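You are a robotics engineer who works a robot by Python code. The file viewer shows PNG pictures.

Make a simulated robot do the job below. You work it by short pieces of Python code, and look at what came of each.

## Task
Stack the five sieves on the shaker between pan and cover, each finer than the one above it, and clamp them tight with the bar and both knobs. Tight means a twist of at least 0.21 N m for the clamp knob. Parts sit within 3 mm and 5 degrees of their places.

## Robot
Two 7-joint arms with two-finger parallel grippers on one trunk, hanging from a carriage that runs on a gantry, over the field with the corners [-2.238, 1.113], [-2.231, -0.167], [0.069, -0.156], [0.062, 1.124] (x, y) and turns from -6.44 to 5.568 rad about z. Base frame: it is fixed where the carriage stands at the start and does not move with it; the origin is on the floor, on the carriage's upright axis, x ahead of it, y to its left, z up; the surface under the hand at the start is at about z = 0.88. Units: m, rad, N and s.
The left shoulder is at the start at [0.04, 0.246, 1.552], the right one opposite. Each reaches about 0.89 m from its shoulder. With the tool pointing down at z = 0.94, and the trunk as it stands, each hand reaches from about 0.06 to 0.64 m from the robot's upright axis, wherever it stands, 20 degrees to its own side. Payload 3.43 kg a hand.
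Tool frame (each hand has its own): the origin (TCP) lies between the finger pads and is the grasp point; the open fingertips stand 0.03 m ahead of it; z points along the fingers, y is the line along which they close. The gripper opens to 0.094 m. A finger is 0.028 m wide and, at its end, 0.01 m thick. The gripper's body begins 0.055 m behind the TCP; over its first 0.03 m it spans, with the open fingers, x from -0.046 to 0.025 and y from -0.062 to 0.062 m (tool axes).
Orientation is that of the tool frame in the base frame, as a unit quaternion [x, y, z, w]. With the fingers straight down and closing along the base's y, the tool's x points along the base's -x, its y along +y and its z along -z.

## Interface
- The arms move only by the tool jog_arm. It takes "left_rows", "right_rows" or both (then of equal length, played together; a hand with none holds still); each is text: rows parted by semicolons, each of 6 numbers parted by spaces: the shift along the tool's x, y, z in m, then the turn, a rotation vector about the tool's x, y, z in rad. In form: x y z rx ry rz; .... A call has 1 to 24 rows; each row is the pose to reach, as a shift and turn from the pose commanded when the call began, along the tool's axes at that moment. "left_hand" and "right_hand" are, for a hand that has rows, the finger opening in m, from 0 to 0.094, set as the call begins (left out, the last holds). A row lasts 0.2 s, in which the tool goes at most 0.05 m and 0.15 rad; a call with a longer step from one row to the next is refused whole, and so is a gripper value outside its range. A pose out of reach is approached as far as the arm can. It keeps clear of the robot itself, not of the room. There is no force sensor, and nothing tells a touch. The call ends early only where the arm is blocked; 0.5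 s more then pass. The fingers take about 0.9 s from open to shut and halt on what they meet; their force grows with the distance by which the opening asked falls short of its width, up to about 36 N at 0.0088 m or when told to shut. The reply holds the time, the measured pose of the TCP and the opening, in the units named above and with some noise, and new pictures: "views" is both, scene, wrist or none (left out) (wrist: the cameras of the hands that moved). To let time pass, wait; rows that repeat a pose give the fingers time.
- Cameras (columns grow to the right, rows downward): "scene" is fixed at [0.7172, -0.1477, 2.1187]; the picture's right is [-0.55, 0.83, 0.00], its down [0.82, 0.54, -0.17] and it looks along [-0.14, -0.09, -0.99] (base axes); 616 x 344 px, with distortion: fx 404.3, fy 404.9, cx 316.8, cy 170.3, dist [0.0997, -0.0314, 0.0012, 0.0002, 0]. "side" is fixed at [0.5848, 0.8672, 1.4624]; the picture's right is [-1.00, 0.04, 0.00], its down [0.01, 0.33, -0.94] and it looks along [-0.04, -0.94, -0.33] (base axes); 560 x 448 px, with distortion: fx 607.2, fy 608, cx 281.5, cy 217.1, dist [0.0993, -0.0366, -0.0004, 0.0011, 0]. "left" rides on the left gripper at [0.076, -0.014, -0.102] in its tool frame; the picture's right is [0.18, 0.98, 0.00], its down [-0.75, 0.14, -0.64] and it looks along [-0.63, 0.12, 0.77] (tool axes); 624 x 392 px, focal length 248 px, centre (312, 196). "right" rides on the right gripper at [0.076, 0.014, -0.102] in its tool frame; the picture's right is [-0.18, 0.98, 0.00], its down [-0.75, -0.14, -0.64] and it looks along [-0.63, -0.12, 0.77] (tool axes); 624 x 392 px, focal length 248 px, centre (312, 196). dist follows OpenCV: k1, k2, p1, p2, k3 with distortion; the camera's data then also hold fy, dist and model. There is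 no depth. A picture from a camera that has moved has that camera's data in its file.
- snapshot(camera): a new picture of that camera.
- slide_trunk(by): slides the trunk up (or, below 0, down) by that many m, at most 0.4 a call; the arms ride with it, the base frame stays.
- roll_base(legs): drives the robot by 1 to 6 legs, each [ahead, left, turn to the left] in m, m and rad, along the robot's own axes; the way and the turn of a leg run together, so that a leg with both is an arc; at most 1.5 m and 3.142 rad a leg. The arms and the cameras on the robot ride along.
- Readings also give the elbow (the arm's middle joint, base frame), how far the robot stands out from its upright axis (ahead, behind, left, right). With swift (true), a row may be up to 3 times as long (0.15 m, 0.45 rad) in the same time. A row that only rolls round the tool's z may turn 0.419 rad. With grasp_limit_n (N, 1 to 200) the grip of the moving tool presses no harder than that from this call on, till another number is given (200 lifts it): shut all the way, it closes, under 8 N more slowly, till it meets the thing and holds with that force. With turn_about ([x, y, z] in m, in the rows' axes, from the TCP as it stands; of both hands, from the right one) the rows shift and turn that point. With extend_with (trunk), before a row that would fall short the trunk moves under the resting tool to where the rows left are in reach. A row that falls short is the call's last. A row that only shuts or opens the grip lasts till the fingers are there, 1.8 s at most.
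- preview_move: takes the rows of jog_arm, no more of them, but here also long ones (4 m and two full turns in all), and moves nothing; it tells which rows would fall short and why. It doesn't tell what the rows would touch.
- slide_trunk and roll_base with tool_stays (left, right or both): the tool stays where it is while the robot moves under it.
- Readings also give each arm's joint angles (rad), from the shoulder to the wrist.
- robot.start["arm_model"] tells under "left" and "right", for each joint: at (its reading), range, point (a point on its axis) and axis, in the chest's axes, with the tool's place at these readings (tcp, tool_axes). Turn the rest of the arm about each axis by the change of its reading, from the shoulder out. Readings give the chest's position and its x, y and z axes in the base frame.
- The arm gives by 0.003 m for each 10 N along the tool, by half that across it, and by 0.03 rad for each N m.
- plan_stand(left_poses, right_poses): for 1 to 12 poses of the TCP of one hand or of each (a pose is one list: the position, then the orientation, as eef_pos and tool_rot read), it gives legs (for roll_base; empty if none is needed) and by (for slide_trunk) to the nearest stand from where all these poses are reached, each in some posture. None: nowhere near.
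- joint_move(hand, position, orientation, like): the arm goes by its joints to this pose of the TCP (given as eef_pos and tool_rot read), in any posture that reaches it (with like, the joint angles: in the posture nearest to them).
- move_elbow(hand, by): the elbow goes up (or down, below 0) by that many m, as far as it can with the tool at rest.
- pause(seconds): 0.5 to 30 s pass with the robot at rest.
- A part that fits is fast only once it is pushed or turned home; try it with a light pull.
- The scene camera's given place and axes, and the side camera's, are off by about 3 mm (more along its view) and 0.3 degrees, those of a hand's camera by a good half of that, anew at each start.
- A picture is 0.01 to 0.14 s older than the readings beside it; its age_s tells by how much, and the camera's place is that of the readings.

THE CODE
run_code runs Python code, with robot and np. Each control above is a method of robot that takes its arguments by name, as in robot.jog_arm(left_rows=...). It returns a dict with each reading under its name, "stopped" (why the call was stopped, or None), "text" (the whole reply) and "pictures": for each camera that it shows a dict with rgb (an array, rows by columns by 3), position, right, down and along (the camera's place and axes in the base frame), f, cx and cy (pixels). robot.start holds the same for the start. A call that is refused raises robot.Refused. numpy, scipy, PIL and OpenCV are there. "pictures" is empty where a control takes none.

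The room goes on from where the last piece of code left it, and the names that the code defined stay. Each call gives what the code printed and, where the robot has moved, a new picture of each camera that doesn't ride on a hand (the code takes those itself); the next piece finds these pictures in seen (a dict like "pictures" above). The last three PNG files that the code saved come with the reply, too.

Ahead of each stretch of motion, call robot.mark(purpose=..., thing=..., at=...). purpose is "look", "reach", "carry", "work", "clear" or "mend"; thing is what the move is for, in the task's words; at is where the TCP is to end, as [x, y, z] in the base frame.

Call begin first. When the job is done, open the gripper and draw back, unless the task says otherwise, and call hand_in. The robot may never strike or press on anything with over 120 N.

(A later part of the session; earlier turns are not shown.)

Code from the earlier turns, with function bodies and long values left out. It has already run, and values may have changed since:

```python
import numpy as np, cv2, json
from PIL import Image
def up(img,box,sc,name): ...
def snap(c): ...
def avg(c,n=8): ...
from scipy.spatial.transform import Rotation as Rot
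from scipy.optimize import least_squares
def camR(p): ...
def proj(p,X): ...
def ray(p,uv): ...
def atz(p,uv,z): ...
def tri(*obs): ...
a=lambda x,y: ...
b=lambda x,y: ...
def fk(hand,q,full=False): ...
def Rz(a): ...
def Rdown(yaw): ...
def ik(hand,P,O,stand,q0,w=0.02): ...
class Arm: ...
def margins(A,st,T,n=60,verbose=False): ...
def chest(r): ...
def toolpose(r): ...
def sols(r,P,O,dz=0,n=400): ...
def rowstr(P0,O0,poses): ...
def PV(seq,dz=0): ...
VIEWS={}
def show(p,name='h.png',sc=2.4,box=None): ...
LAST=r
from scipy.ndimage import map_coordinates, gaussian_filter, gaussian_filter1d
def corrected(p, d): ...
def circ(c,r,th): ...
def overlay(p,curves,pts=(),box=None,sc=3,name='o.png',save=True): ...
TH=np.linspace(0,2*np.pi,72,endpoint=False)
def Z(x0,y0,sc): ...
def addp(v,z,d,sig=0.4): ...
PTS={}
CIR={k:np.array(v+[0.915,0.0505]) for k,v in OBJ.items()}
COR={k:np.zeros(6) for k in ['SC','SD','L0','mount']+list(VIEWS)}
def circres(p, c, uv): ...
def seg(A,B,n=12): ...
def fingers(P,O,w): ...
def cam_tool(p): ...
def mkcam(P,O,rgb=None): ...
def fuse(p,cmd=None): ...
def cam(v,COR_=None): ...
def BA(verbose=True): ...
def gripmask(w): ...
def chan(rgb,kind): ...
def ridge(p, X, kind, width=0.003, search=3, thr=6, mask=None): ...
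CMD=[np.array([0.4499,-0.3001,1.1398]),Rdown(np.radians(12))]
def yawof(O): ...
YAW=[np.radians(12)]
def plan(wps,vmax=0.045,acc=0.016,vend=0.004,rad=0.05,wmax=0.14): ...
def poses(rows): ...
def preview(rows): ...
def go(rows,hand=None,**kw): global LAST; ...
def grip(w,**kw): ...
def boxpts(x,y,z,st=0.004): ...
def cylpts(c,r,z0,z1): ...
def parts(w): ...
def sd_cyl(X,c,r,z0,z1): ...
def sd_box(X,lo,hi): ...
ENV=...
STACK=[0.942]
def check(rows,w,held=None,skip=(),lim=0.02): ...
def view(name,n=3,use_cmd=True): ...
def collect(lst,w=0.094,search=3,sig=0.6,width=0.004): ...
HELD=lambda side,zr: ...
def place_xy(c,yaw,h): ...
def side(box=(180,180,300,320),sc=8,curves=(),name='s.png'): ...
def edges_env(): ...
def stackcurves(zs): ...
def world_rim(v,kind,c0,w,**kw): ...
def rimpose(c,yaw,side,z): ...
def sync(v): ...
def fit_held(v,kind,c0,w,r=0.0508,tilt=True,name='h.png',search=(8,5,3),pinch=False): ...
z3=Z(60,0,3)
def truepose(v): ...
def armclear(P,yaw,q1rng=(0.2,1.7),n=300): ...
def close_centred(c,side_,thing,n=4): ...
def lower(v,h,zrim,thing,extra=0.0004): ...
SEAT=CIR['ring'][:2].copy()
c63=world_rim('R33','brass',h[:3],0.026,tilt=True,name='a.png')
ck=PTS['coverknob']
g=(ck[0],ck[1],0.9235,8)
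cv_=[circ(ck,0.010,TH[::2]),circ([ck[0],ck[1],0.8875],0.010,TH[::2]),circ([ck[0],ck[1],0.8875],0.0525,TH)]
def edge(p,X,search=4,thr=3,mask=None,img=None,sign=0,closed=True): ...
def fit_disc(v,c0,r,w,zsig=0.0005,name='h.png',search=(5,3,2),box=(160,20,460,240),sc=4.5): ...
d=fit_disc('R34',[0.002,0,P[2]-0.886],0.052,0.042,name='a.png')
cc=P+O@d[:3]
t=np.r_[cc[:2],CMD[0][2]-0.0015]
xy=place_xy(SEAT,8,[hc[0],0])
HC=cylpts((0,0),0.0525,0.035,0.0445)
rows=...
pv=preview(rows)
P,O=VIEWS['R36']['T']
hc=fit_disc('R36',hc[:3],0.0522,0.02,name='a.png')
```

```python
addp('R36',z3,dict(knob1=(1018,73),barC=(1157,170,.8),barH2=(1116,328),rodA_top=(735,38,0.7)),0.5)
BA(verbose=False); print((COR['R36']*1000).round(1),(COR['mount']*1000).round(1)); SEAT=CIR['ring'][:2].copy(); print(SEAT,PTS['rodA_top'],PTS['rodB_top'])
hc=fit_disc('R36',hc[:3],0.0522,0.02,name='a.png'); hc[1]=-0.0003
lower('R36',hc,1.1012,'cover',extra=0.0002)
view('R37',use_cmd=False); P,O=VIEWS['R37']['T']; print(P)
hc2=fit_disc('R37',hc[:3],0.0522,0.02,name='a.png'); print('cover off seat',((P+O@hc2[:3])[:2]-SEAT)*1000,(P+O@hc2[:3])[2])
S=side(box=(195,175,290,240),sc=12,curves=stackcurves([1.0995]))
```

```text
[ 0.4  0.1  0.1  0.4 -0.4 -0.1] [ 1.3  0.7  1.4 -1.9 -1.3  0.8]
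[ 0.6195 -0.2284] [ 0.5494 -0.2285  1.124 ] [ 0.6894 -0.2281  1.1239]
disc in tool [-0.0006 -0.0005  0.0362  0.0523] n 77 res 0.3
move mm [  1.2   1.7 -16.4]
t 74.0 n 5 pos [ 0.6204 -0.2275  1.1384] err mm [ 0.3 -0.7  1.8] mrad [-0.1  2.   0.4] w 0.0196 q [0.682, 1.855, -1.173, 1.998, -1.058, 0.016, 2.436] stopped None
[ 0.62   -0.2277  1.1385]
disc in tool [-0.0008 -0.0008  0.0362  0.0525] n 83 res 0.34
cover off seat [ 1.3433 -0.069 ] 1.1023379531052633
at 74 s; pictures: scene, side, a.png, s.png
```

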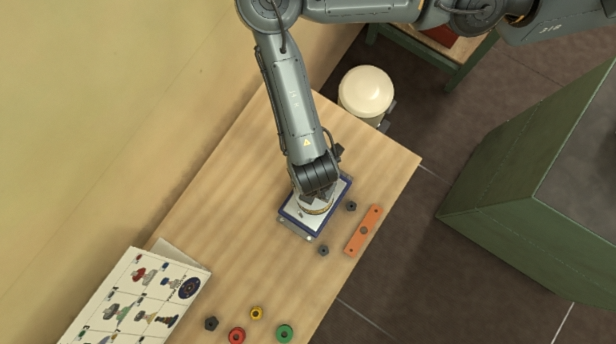

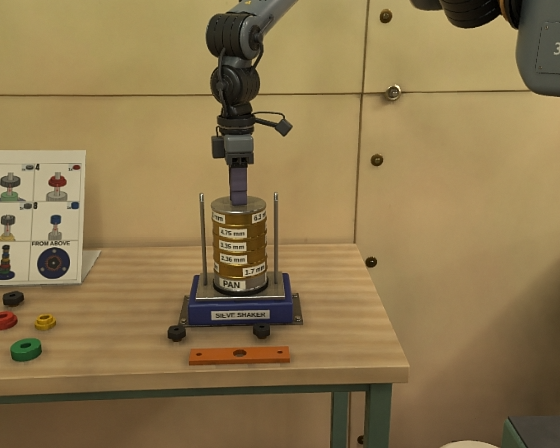

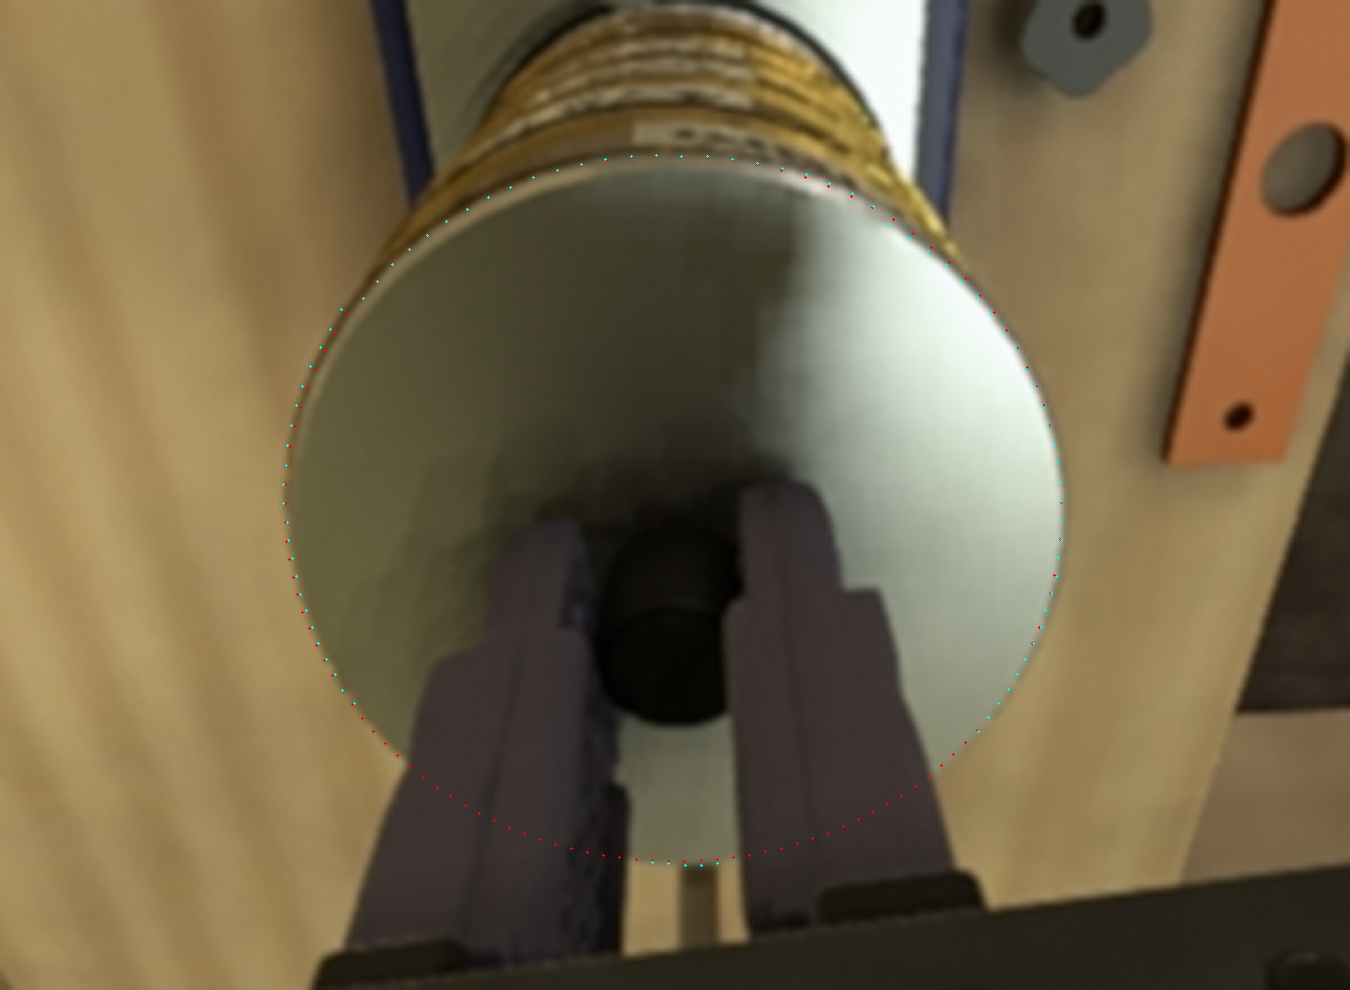

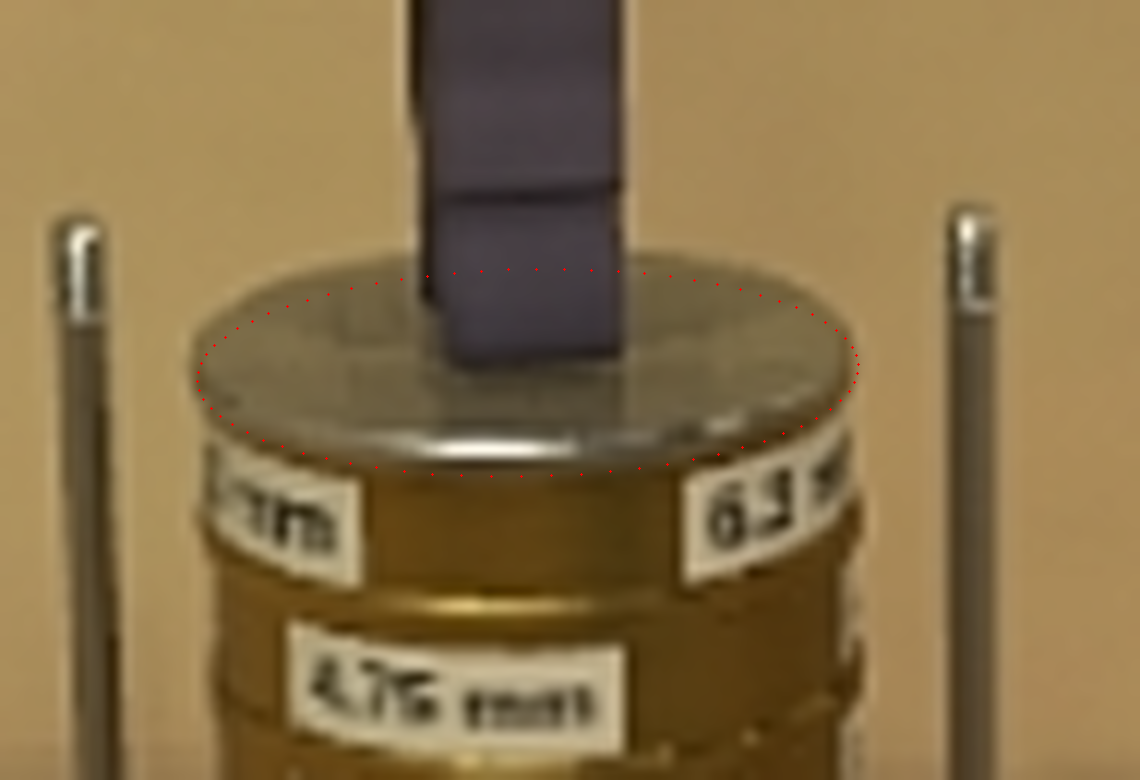

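```python
robot.mark(purpose="clear",thing="cover",at=[float(x) for x in CMD[0]])
grip(0.05)
view('R38',use_cmd=False); P,O=VIEWS['R38']['T']; print(P)
hc2=fit_disc('R38',[-0.001,0,P[2]-1.1025],0.0522,0.05,name='a.png'); ccov=P+O@hc2[:3]; print('cover off seat',(ccov[:2]-SEAT)*1000,ccov[2])
def barcurves(c,yaw,zt,L=0.17,W=0.03,T=0.009,rh=0.0047,rc=0.0115,R=None):
    R=Rz(yaw) if R is None else R; o=np.array([c[0],c[1],zt]); cs=np.array([(-L/2,-W/2,0),(L/2,-W/2,0),(L/2,W/2,0),(-L/2,W/2,0)])
    cu=[seg(cs[i],cs[(i+1)%4],40 if i%2==0 else 8) for i in range(4)]+[seg(cs[0],cs[1],40)-[0,0,T],seg(cs[3],cs[0],8)-[0,0,T]]+[circ([x,0,0],r,TH[::3]) for x,r in((-.07,rh),(0,rc),(.07,rh))]
    return [X@R.T+o for X in cu]
bc=(PTS['barH1']+PTS['barH2'])/2; byaw=np.arctan2(*(PTS['barH2']-PTS['barH1'])[[1,0]]); print(bc,byaw,np.linalg.norm(PTS['barH2']-PTS['barH1']))
cu=barcurves(bc,byaw,bc[2])
i1=overlay(cam('R9'),cu,box=(465,0,624,100),sc=7,save=False); i2=overlay(cam('R12'),cu,box=(415,0,510,175),sc=4,save=False)
Image.fromarray(np.hstack([i1,i2])).save('b.png')
_=overlay(cam('R6'),cu,box=(495,0,624,195),sc=6,name='c.png')
```

```text
t 75.0 n 1 pos [ 0.6201 -0.227   1.136 ] err mm [-0.  -0.2 -0.6] mrad [0.  0.  0.4] w 0.0498 q [0.681, 1.852, -1.176, 1.997, -1.052, 0.012, 2.435] stopped None
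[ 0.6203 -0.2277  1.1364]
disc in tool [-0.0009 -0.0025  0.0339  0.0522] n 77 res 0.29
cover off seat [ 2.0504 -1.7311] 1.102502979205903
[ 0.6186 -0.0532  0.8871] 0.00685344066883893 0.14051249599122842
at 75 s; pictures: scene, side, a.png, b.png, c.png
```

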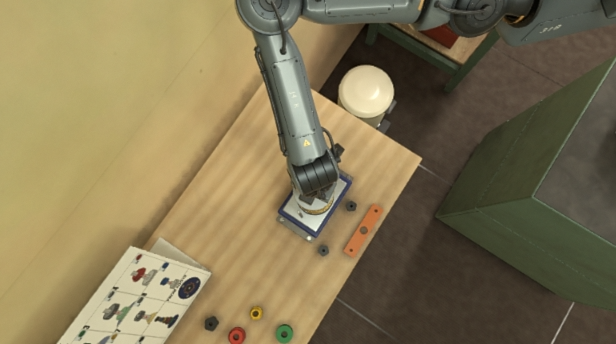

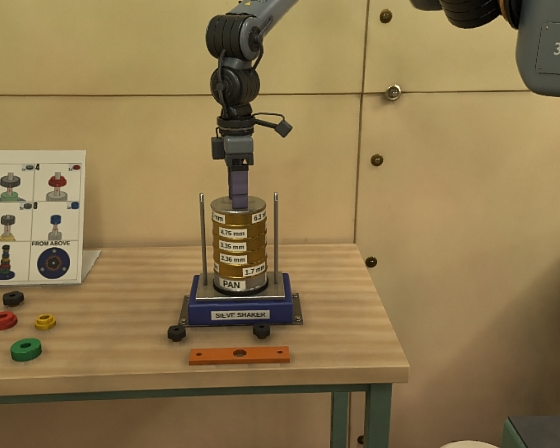

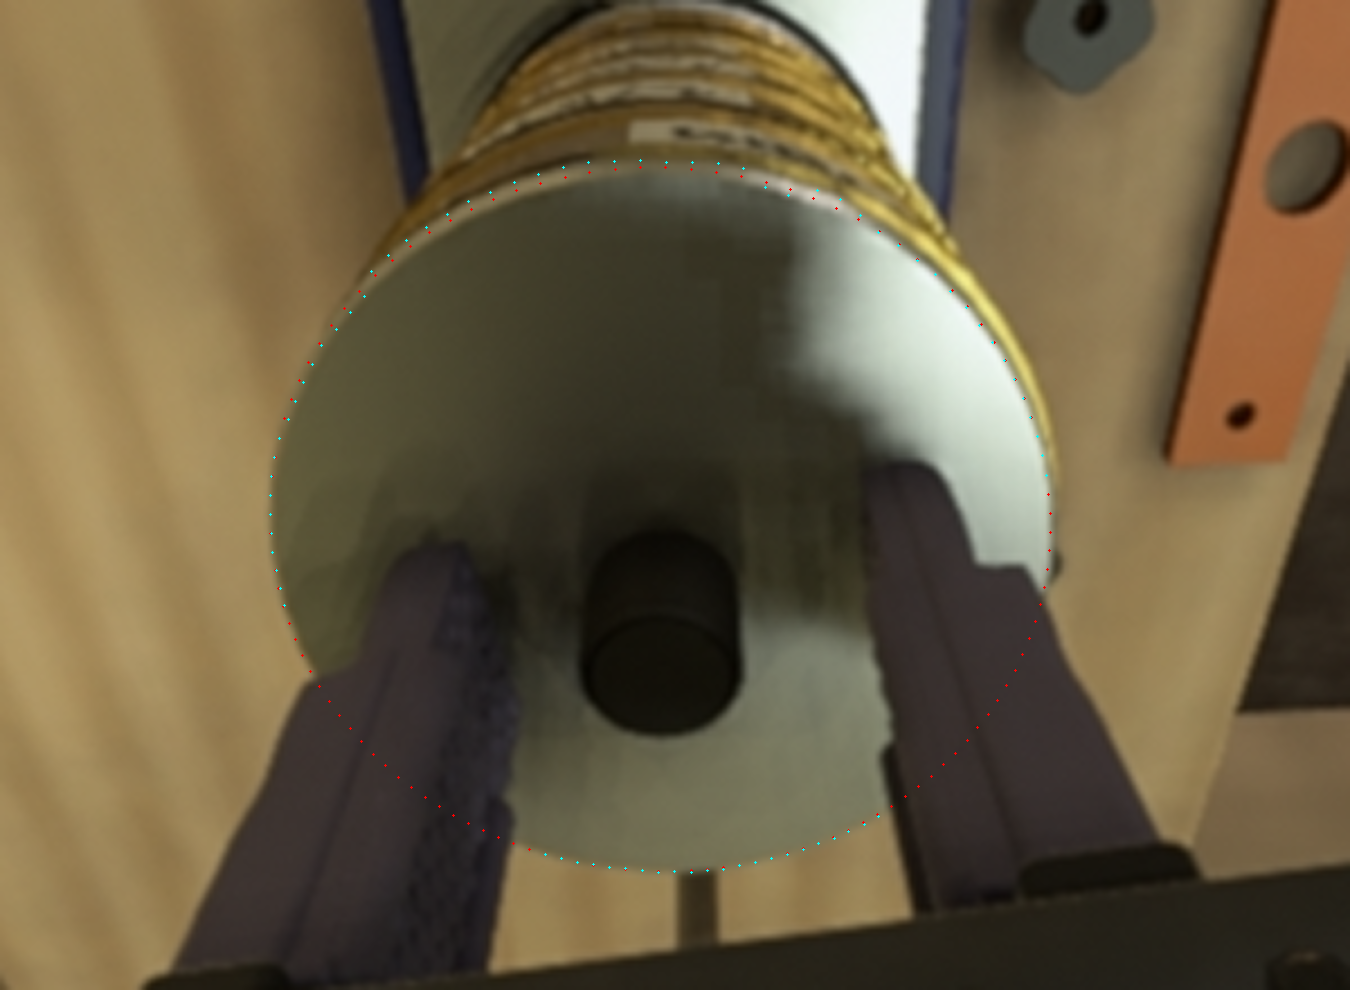

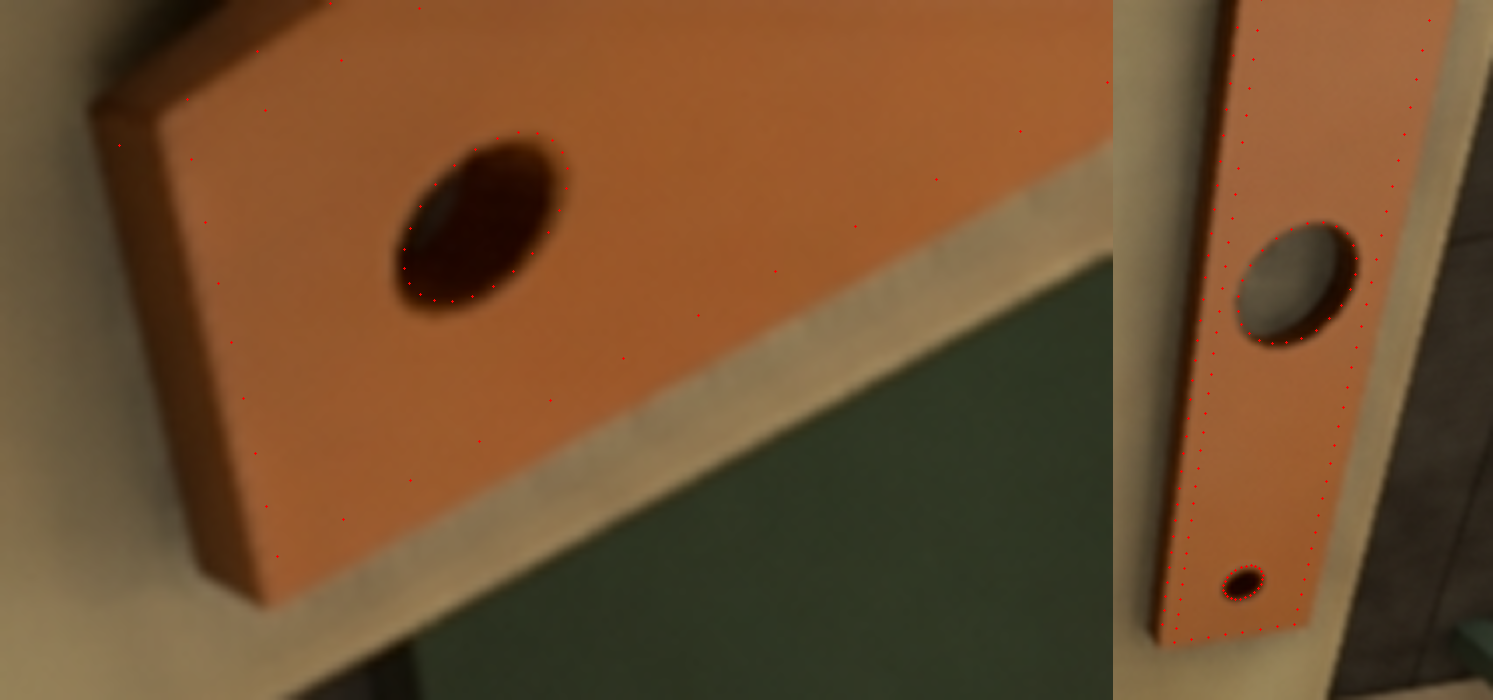

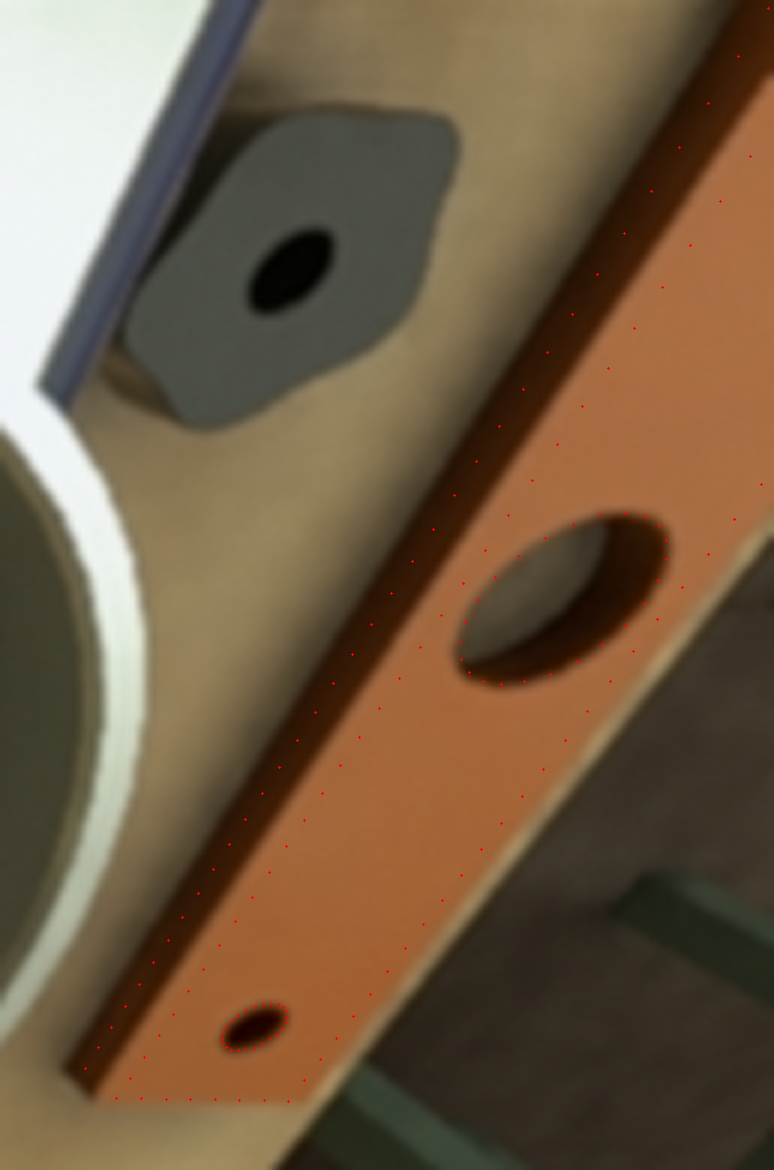

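```python
S38=side(box=(195,175,290,240),sc=14,curves=[circ(list(SEAT)+[1.1025],0.0523,TH)])
addp('R38',Z(160,20,4.5),dict(knob1=(1090,17)),0.5); addp('R38',Z(160,20,4.5),dict(barH2=(1241,415)),0.5)
BA(verbose=False); print((COR['R38']*1000).round(1)); SEAT=CIR['ring'][:2].copy(); print(SEAT)
p=cam('R38')
for z in (1.120,1.122,1.124): print(z,(atz(p,Z(160,20,4.5)(661,677),z)[:2]-SEAT)*1000)
_=overlay(p,[circ(list(SEAT)+[1.1025],0.0523,TH),circ(list(SEAT)+[1.122],0.010,TH[::2]),circ(list(SEAT)+[1.104],0.010,TH[::2])]+edges_env()[4:],box=(190,0,430,230),sc=5.5,name='h.png')
def xprofile(p,y0,y1,x0,x1):
    g=p['rgb'][y0:y1,x0:x1].astype(float).mean(0); d=np.linalg.norm(np.diff(g,axis=0),axis=1); return d
```

```text
[ 0.1  0.1  0.   0.1 -0.2 -0.2]
[ 0.6195 -0.2284]
1.12 [ 3.7139 -1.4464]
1.122 [ 2.3684 -1.3302]
1.124 [ 1.023  -1.2139]
at 75 s; pictures: s.png, h.png
```

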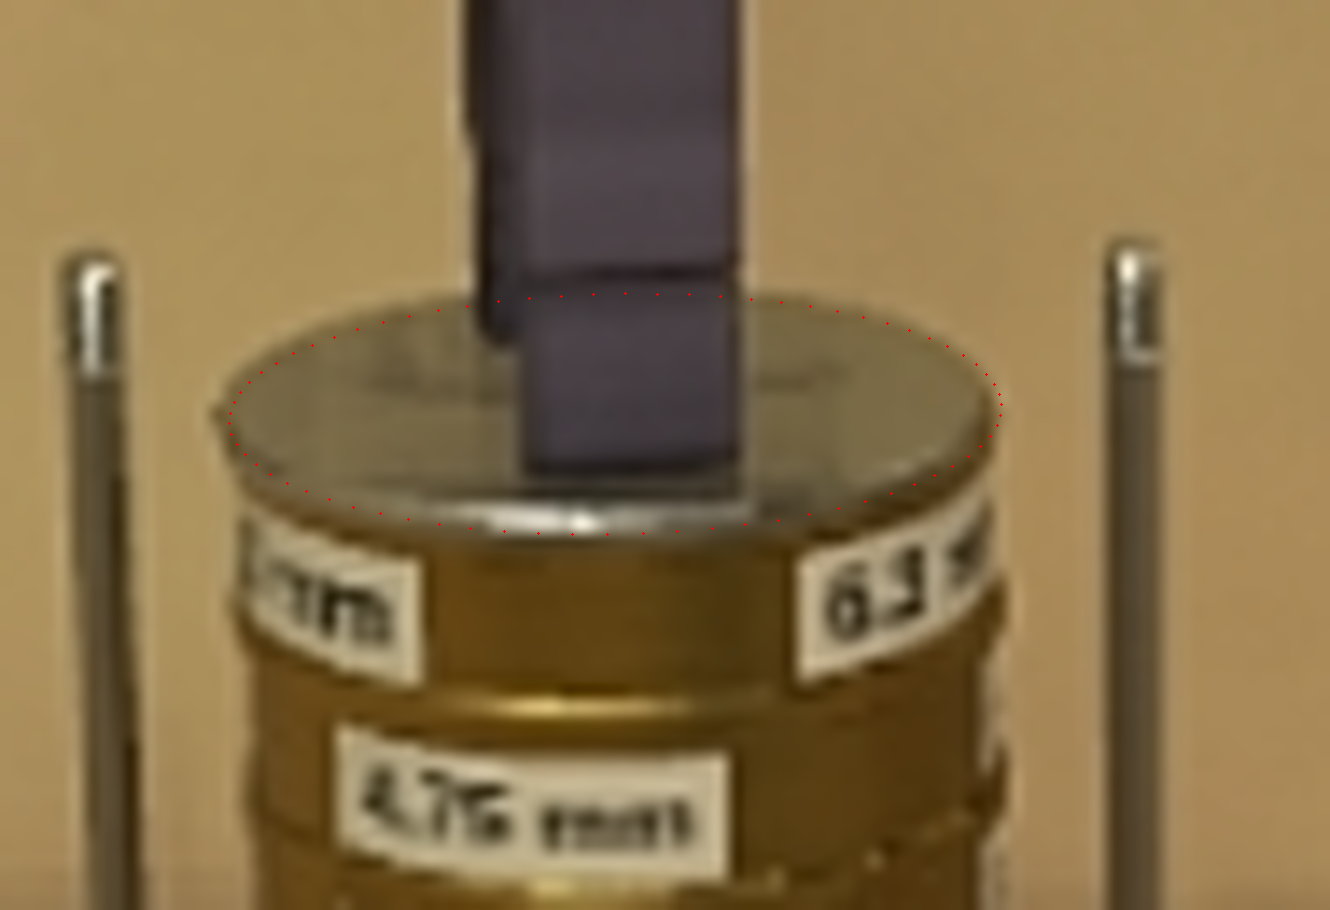

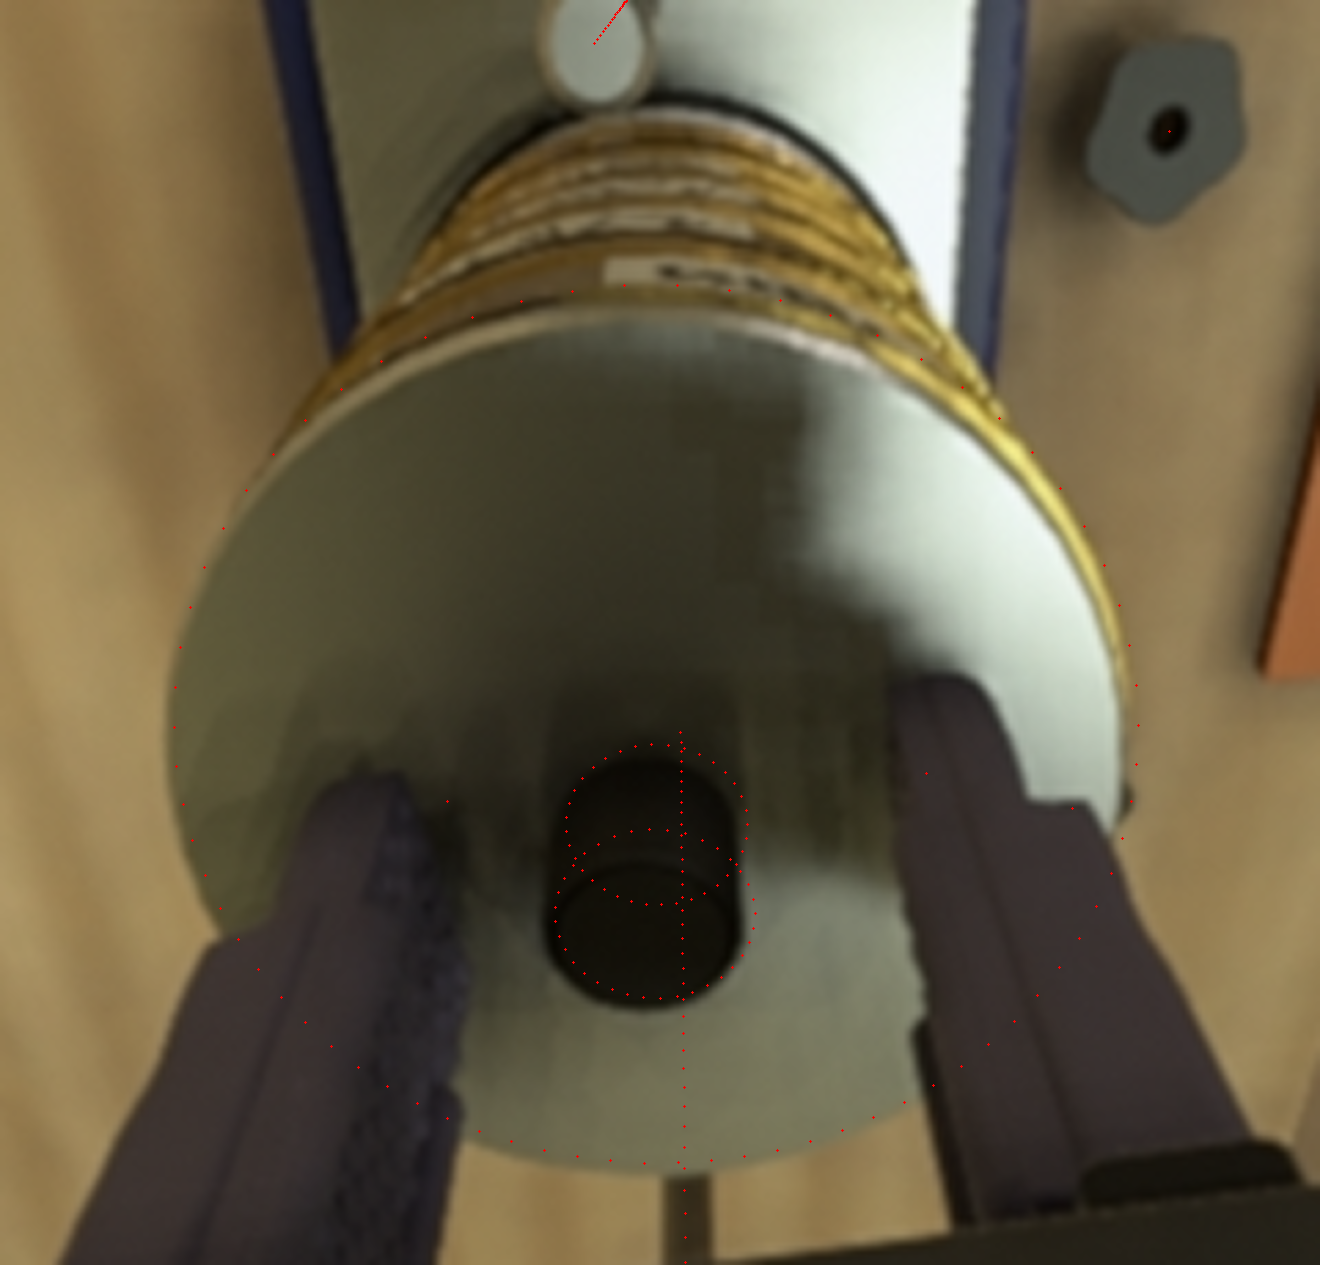

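```python
addp('R38',Z(190,0,5.5),dict(rodA_top=(598,42)),0.8)
sync('R38'); STACK[0]=1.104
ENV['coverknob']=lambda X:sd_cyl(X,SEAT,0.011,1.1,1.123)
for yw in (0.4,180.4):
    g=(bc[0],bc[1],0.9125,yw)
    rows=plan([(CMD[0][0],CMD[0][1],1.195,8+(yw-8)*0.1,0.03),(0.62,-0.10,1.165,8+(yw-8)*0.55,0.06),(g[0],g[1],1.03,8+(yw-8)*0.97,0.06),g],wmax=0.146); check(rows,0.056,lim=0.025); print(yw,preview(rows))
    Q,el,mg=sols(LAST,g[:3],Rdown(np.radians(yw))); s_=(Q[:,0]>0.3)&(Q[:,0]<1.2)&(Q[:,2]<0); print(Q[s_][np.argsort(Q[s_][:,0])][::15].round(2))
```

```text
14 rows; ['fingers-table 4.5mm @14.0', 'fingers-knob1 17.3mm @14.0', 'fingers-stack 2.4mm @0.0', 'fingers-coverknob 16.4mm @1.3']
0.4 every row is in reach
[[ 0.3   0.97 -0.71  1.39 -1.13 -0.5   2.38]
 [ 0.49  1.05 -1.03  1.42 -1.03 -0.38  2.49]
 [ 0.7   1.08 -1.35  1.44 -0.94 -0.29  2.58]
 [ 0.85  1.09 -1.57  1.45 -0.88 -0.24  2.65]
 [ 1.01  1.08 -1.81  1.46 -0.8  -0.18  2.72]]
26 rows; ['fingers-table 4.5mm @26.0', 'fingers-knob1 17.3mm @26.0', 'fingers-stack 2.4mm @0.0', 'fingers-coverknob 16.5mm @0.0']
180.4 every row is in reach
[[ 0.3   0.97 -0.71  1.39 -1.13 -0.5  -0.76]
 [ 0.43  1.03 -0.93  1.41 -1.06 -0.41 -0.68]
 [ 0.65  1.08 -1.28  1.43 -0.96 -0.31 -0.58]
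 [ 0.85  1.09 -1.58  1.45 -0.88 -0.23 -0.49]
 [ 1.05  1.07 -1.87  1.47 -0.78 -0.17 -0.41]]
at 75 s; pictures: scene, side
```

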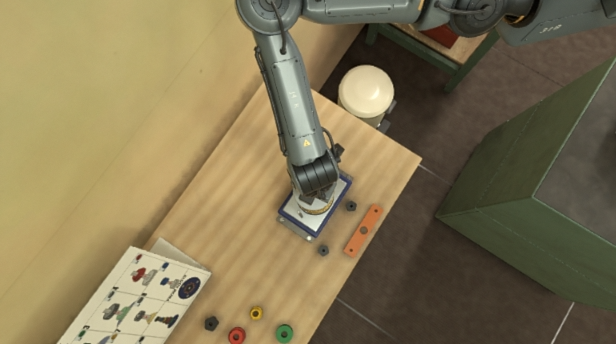

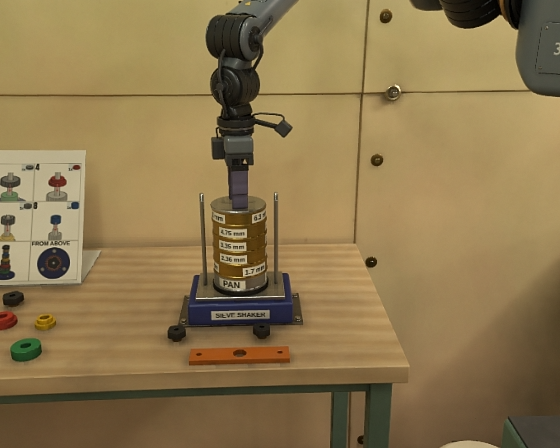

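```python
yw=0.4; g=(bc[0],bc[1],0.9125,yw)
rows=plan([(CMD[0][0],CMD[0][1],1.195,7,0.03),(0.62,-0.10,1.165,3,0.06),(g[0],g[1],1.03,yw,0.06),g]); check(rows,0.056,lim=0.025)
robot.mark(purpose="reach",thing="bar",at=[float(g[0]),float(g[1]),0.9095])
go(rows,hand=0.056)
view('R39',use_cmd=False); P,O=VIEWS['R39']['T']; print(P)
_=overlay(cam('R39'),barcurves(bc,byaw,bc[2],L=0.172,W=0.036),box=(150,0,470,240),sc=4.5,name='h.png')
```

```text
14 rows; ['fingers-table 4.5mm @14.0', 'fingers-knob1 17.3mm @14.0', 'fingers-stack 2.4mm @0.0', 'fingers-coverknob 16.4mm @1.3']
t 78.3 n 14 pos [ 0.6205 -0.0527  0.911 ] err mm [ 1.9  0.5 -1.5] mrad [-0.  2. -3.] w 0.0556 q [0.51, 1.044, -1.061, 1.403, -1.021, -0.368, 2.492] stopped None
[ 0.6203 -0.0534  0.9111]
at 78 s; pictures: scene, side, h.png
```

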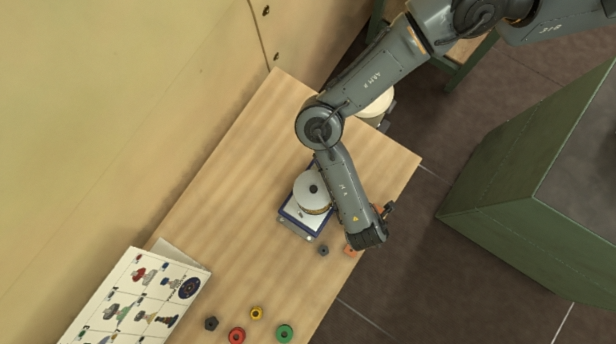

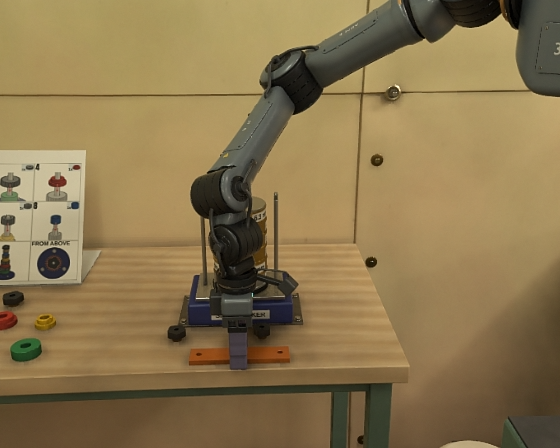

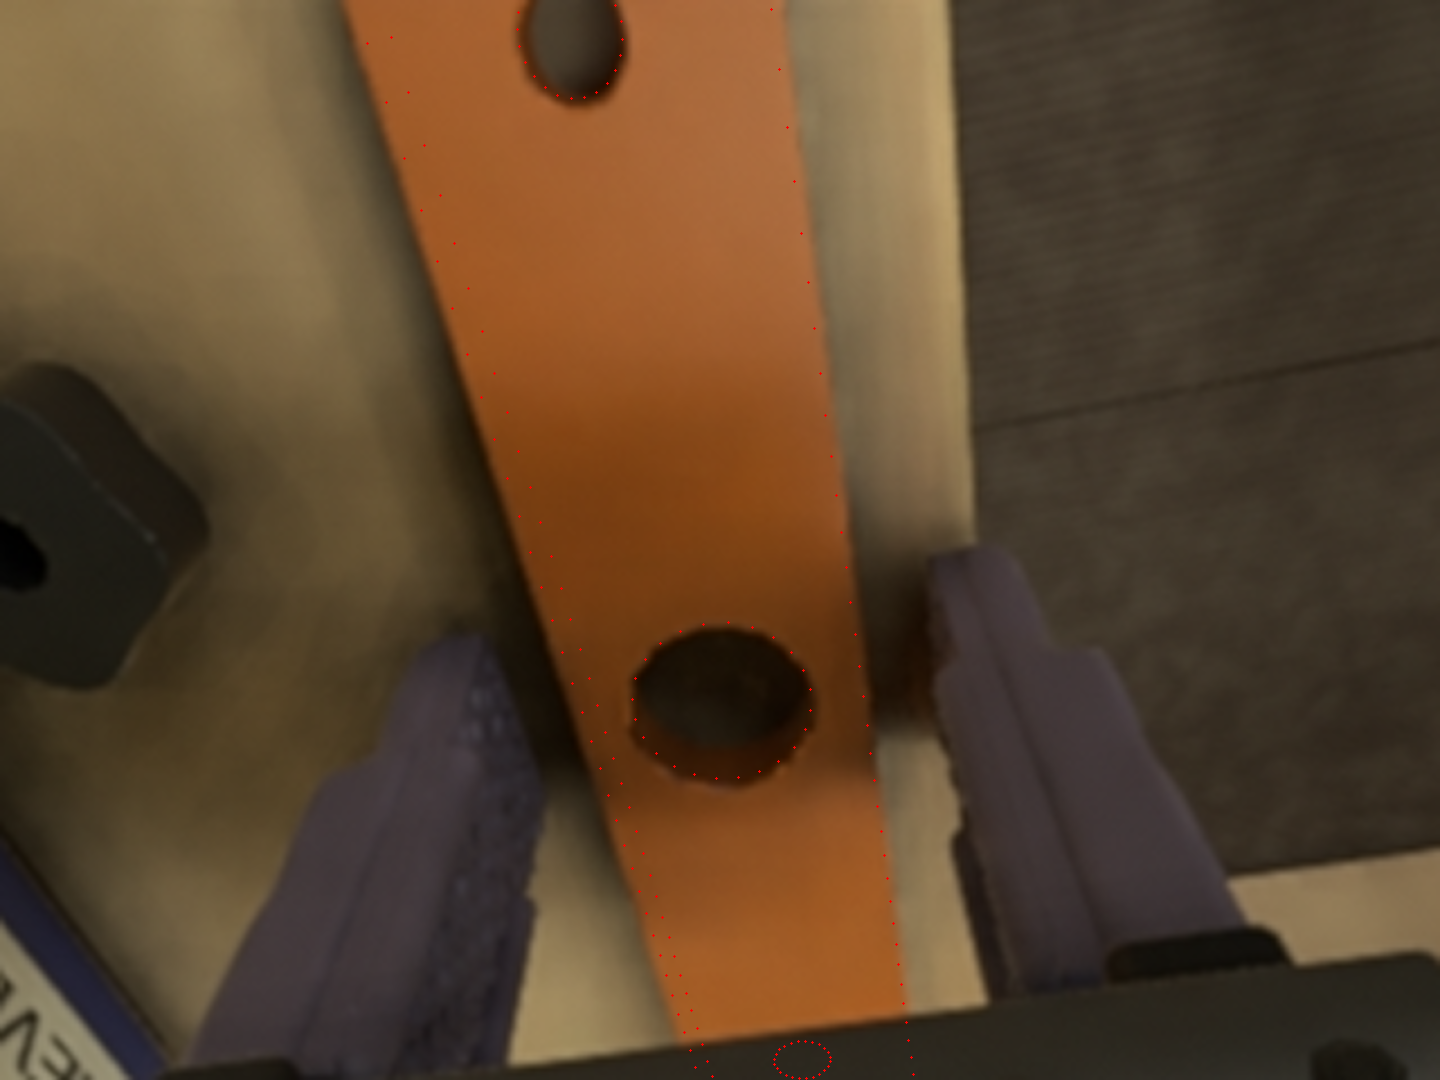

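```python
sync('R39'); t=np.array([CMD[0][0]-0.0008,CMD[0][1],CMD[0][2]-0.001])
robot.mark(purpose="reach",thing="bar",at=[float(x) for x in t])
go(np.array([np.r_[t,YAW[0]]]*4),hand=0.0)
view('R40',use_cmd=False); P,O=VIEWS['R40']['T']; print(P)
def fit_bar(v,x0,w,name='h.png',zsig=0.0004,box=(150,0,470,240),sc=4.5):
    # x: centre of the top face in the tool frame, yaw, pitch; then width and hole radii
    p=dict(cam('tool')); p['rgb']=VIEWS[v]['rgb']; m=gripmask(w); x=np.array(x0,float); img=chan(p['rgb'],'orange'); R0_=np.diag([-1.,1,-1])
    def RR(x): return Rot.from_rotvec([0,x[4],x[3]]).as_matrix()@R0_
    def curves(x):
        W,rh,rc=x[5:8]; R=RR(x); th=np.linspace(0,2*np.pi,40,endpoint=False)
        return [X@R.T+x[:3] for X in(seg((-.08,-W/2,0),(.075,-W/2,0),60),seg((-.08,W/2,0),(.075,W/2,0),60),circ([-.07,0,0],rh,th),circ([0,0,0],rc,th))]
    for se in(6,3,2):
        cu=curves(x); E=[edge(p,X,se,thr=1.5,mask=m,closed=i>1) for i,X in enumerate(cu)]
        def f(x):
            R=RR(x); q=dict(p); q['position']=R.T@(p['position']-x[:3])
            for k in('right','down','along'): q[k]=R.T@p[k]
            r=[]
            for i,s_ in((0,-1),(1,1)):
                A,B=proj(q,[(-.07,s_*x[5]/2,0),(.07,s_*x[5]/2,0)]); t=(B-A)/np.linalg.norm(B-A); e=E[i]-A; r.append(e[:,0]*t[1]-e[:,1]*t[0])
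            r.append(circres(q,[-.07,0,0,x[6]],E[2])); r.append(circres(q,[0,0,0,x[7]],E[3])); e=np.concatenate(r)/0.5
            return np.r_[np.sign(e)*np.sqrt(np.log1p(e*e/2)*2),(x[2]-x0[2])/zsig,x[4]/0.02]
        s=least_squares(f,x,x_scale=1e-3); x=s.x
    print('bar in tool',x,'sd',(np.sqrt(np.diag(np.linalg.inv(s.jac.T@s.jac)))*1000).round(1),[len(e) for e in E]); overlay(p,curves(x),np.vstack(E),box=box,sc=sc,name=name)
    return x,np.array([[-.07,0,0],[0,0,0],[.07,0,0]])@RR(x).T+x[:3]
hb,holes=fit_bar('R40',[0.0005,0,P[2]-0.8871,0,0,0.038,0.005,0.012],LAST['right_gripper_width']); print(holes)
```

```text
t 79.1 n 4 pos [ 0.619  -0.053   0.9104] err mm [-0.5  0.4  0.3] mrad [-0.  4. -1.] w 0.0377 q [0.504, 1.047, -1.061, 1.41, -1.019, -0.37, 2.496] stopped None
[ 0.6181 -0.0539  0.9099]
bar in tool [-0.0009  0.      0.0229 -0.0031 -0.0094  0.0379  0.0048  0.0118] sd [0.1 0.1 0.2 1.9 8.4 0.2 0.  0.1] [32, 19, 33, 40]
[[ 0.0691 -0.0002  0.0235]
 [-0.0009  0.      0.0229]
 [-0.0709  0.0002  0.0222]]
at 79 s; pictures: scene, side, h.png
```

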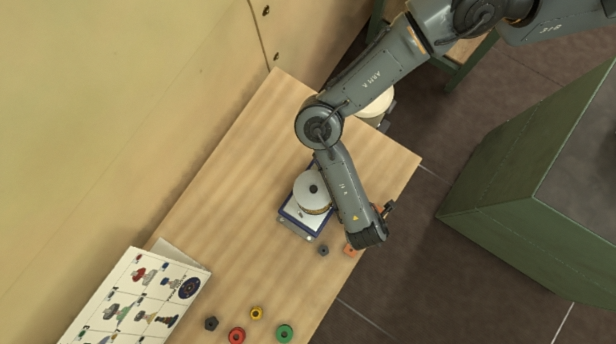

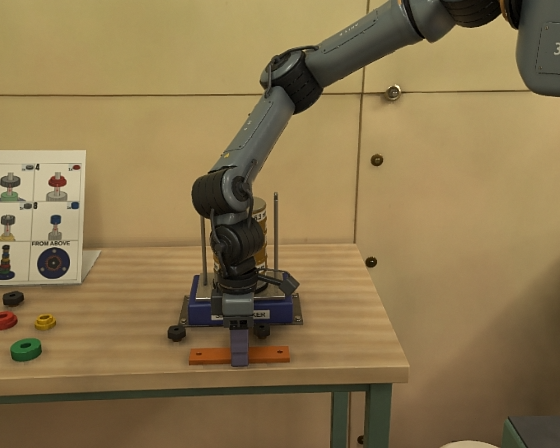

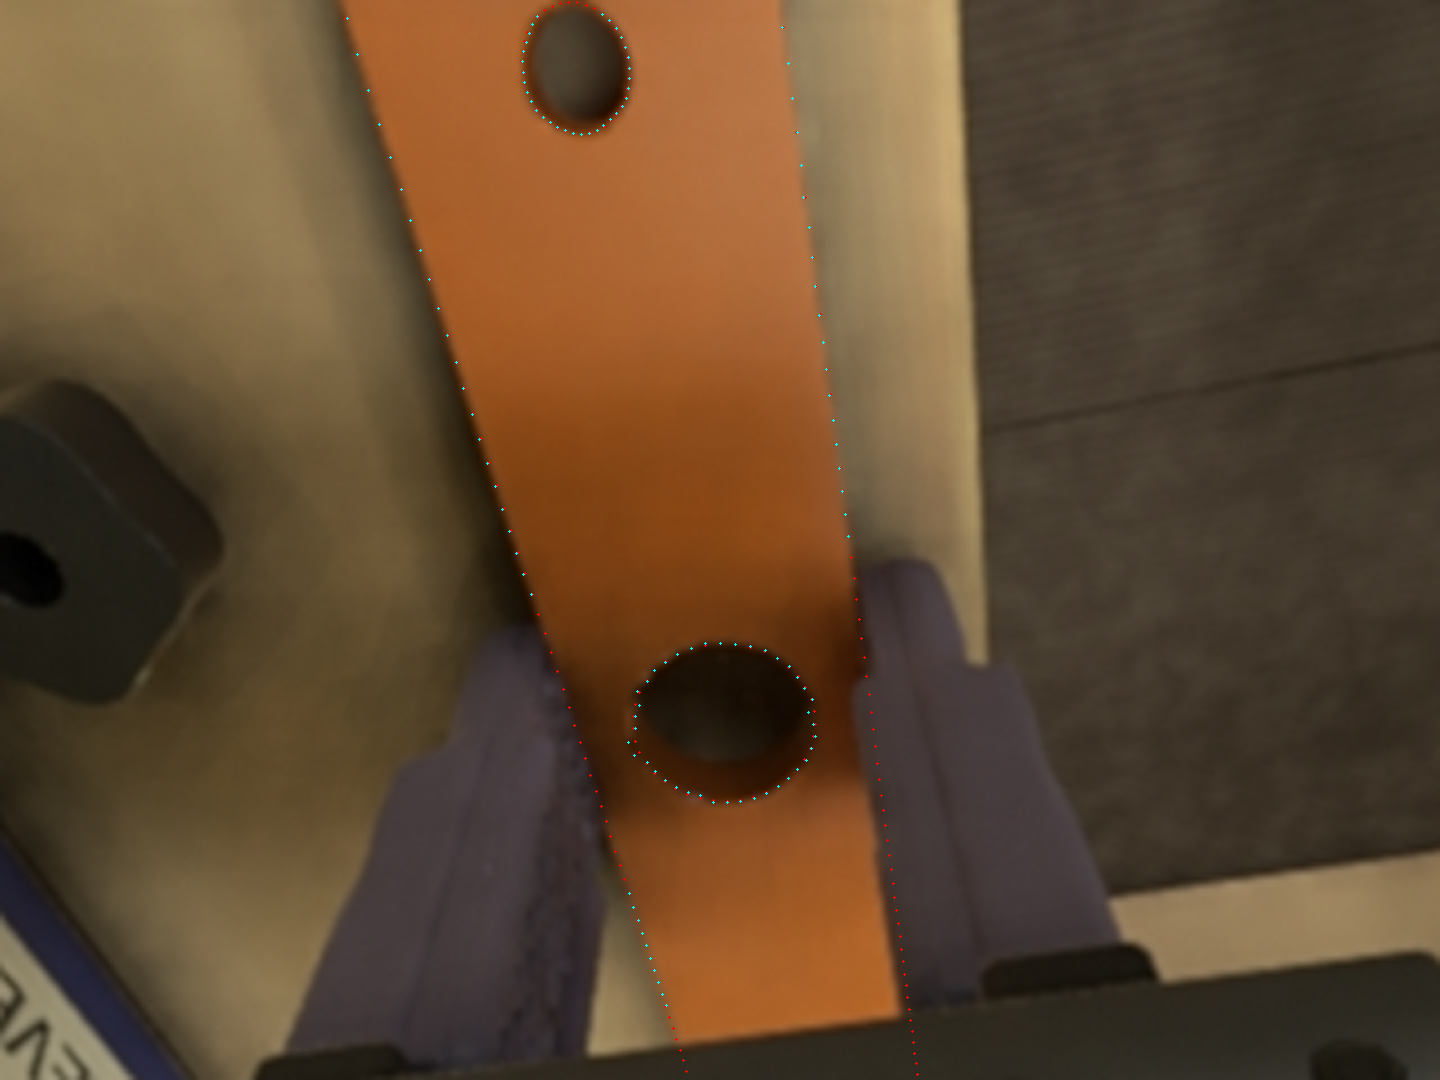

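```python
sync('R40')
ryaw=np.degrees(np.arctan2(*(PTS['rodB_top']-PTS['rodA_top'])[[1,0]])); RM=(PTS['rodB_top']+PTS['rodA_top'])/2; print(ryaw,RM)
xy=place_xy(RM,ryaw,[hb[0],0]); print(xy)
HB=boxpts((-.087,.086),(-.019,.019),(0.023,0.032))
rows=plan([(CMD[0][0],CMD[0][1],1.10,0.4,0.08),(xy[0],-0.13,1.182,ryaw,0.05),(xy[0],xy[1],1.178,ryaw,0.018),(xy[0],xy[1],1.162,ryaw)],vmax=0.042,acc=0.014); check(rows,0.038,HB,lim=0.035); pv=preview(rows); print(pv)
assert pv.startswith('every')
robot.mark(purpose="carry",thing="bar",at=[float(xy[0]),float(xy[1]),1.136])
go(rows)
view('R41',use_cmd=False); P,O=VIEWS['R41']['T']; print(P)
hb,holes=fit_bar('R41',hb,0.038,name='a.png'); Hw=holes@O.T+P; print(Hw, (Hw[0]-PTS['rodA_top'])*1000,(Hw[2]-PTS['rodB_top'])*1000)
_=overlay(cam('R41'),edges_env(),box=(60,0,560,260),sc=3,name='h.png')
S=side(box=(185,175,295,230),sc=13)
```

```text
0.18864306210832693 [ 0.6194 -0.2283  1.1239]
[ 0.6185 -0.2283]
13 rows; ['fingers-table 1.9mm @0.0', 'fingers-knob1 23.2mm @0.0', 'fingers-stack 28.0mm @13.0', 'fingers-coverknob 12.0mm @13.0', 'held-rodA 5.0mm @13.0', 'held-rodB 5.0mm @13.0', 'held-table -0.1mm @0.0', 'held-knob1 32.9mm @0.0', 'held-stack 26.0mm @13.0', 'held-coverknob 7.0mm @13.0']
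every row is in reach
t 82.2 n 13 pos [ 0.6187 -0.2265  1.1615] err mm [ 0.2  1.8 -0.5] mrad [-0.   4.   2.7] w 0.0377 q [0.66, 1.908, -1.091, 2.04, -1.098, 0.065, 2.594] stopped None
[ 0.6183 -0.2267  1.1618]
bar in tool [-0.001  -0.      0.0229 -0.0038 -0.0055  0.0377  0.0047  0.0118] sd [0.1 0.1 0.2 2.  8.7 0.2 0.1 0.1] [32, 19, 35, 40]
[[ 0.5492 -0.2274  1.1387]
 [ 0.6192 -0.2267  1.139 ]
 [ 0.6892 -0.2261  1.1392]] [-0.1502  1.1633 14.7518] [-0.1666  1.9173 15.2578]
at 82 s; pictures: scene, side, a.png, h.png, s.png
```

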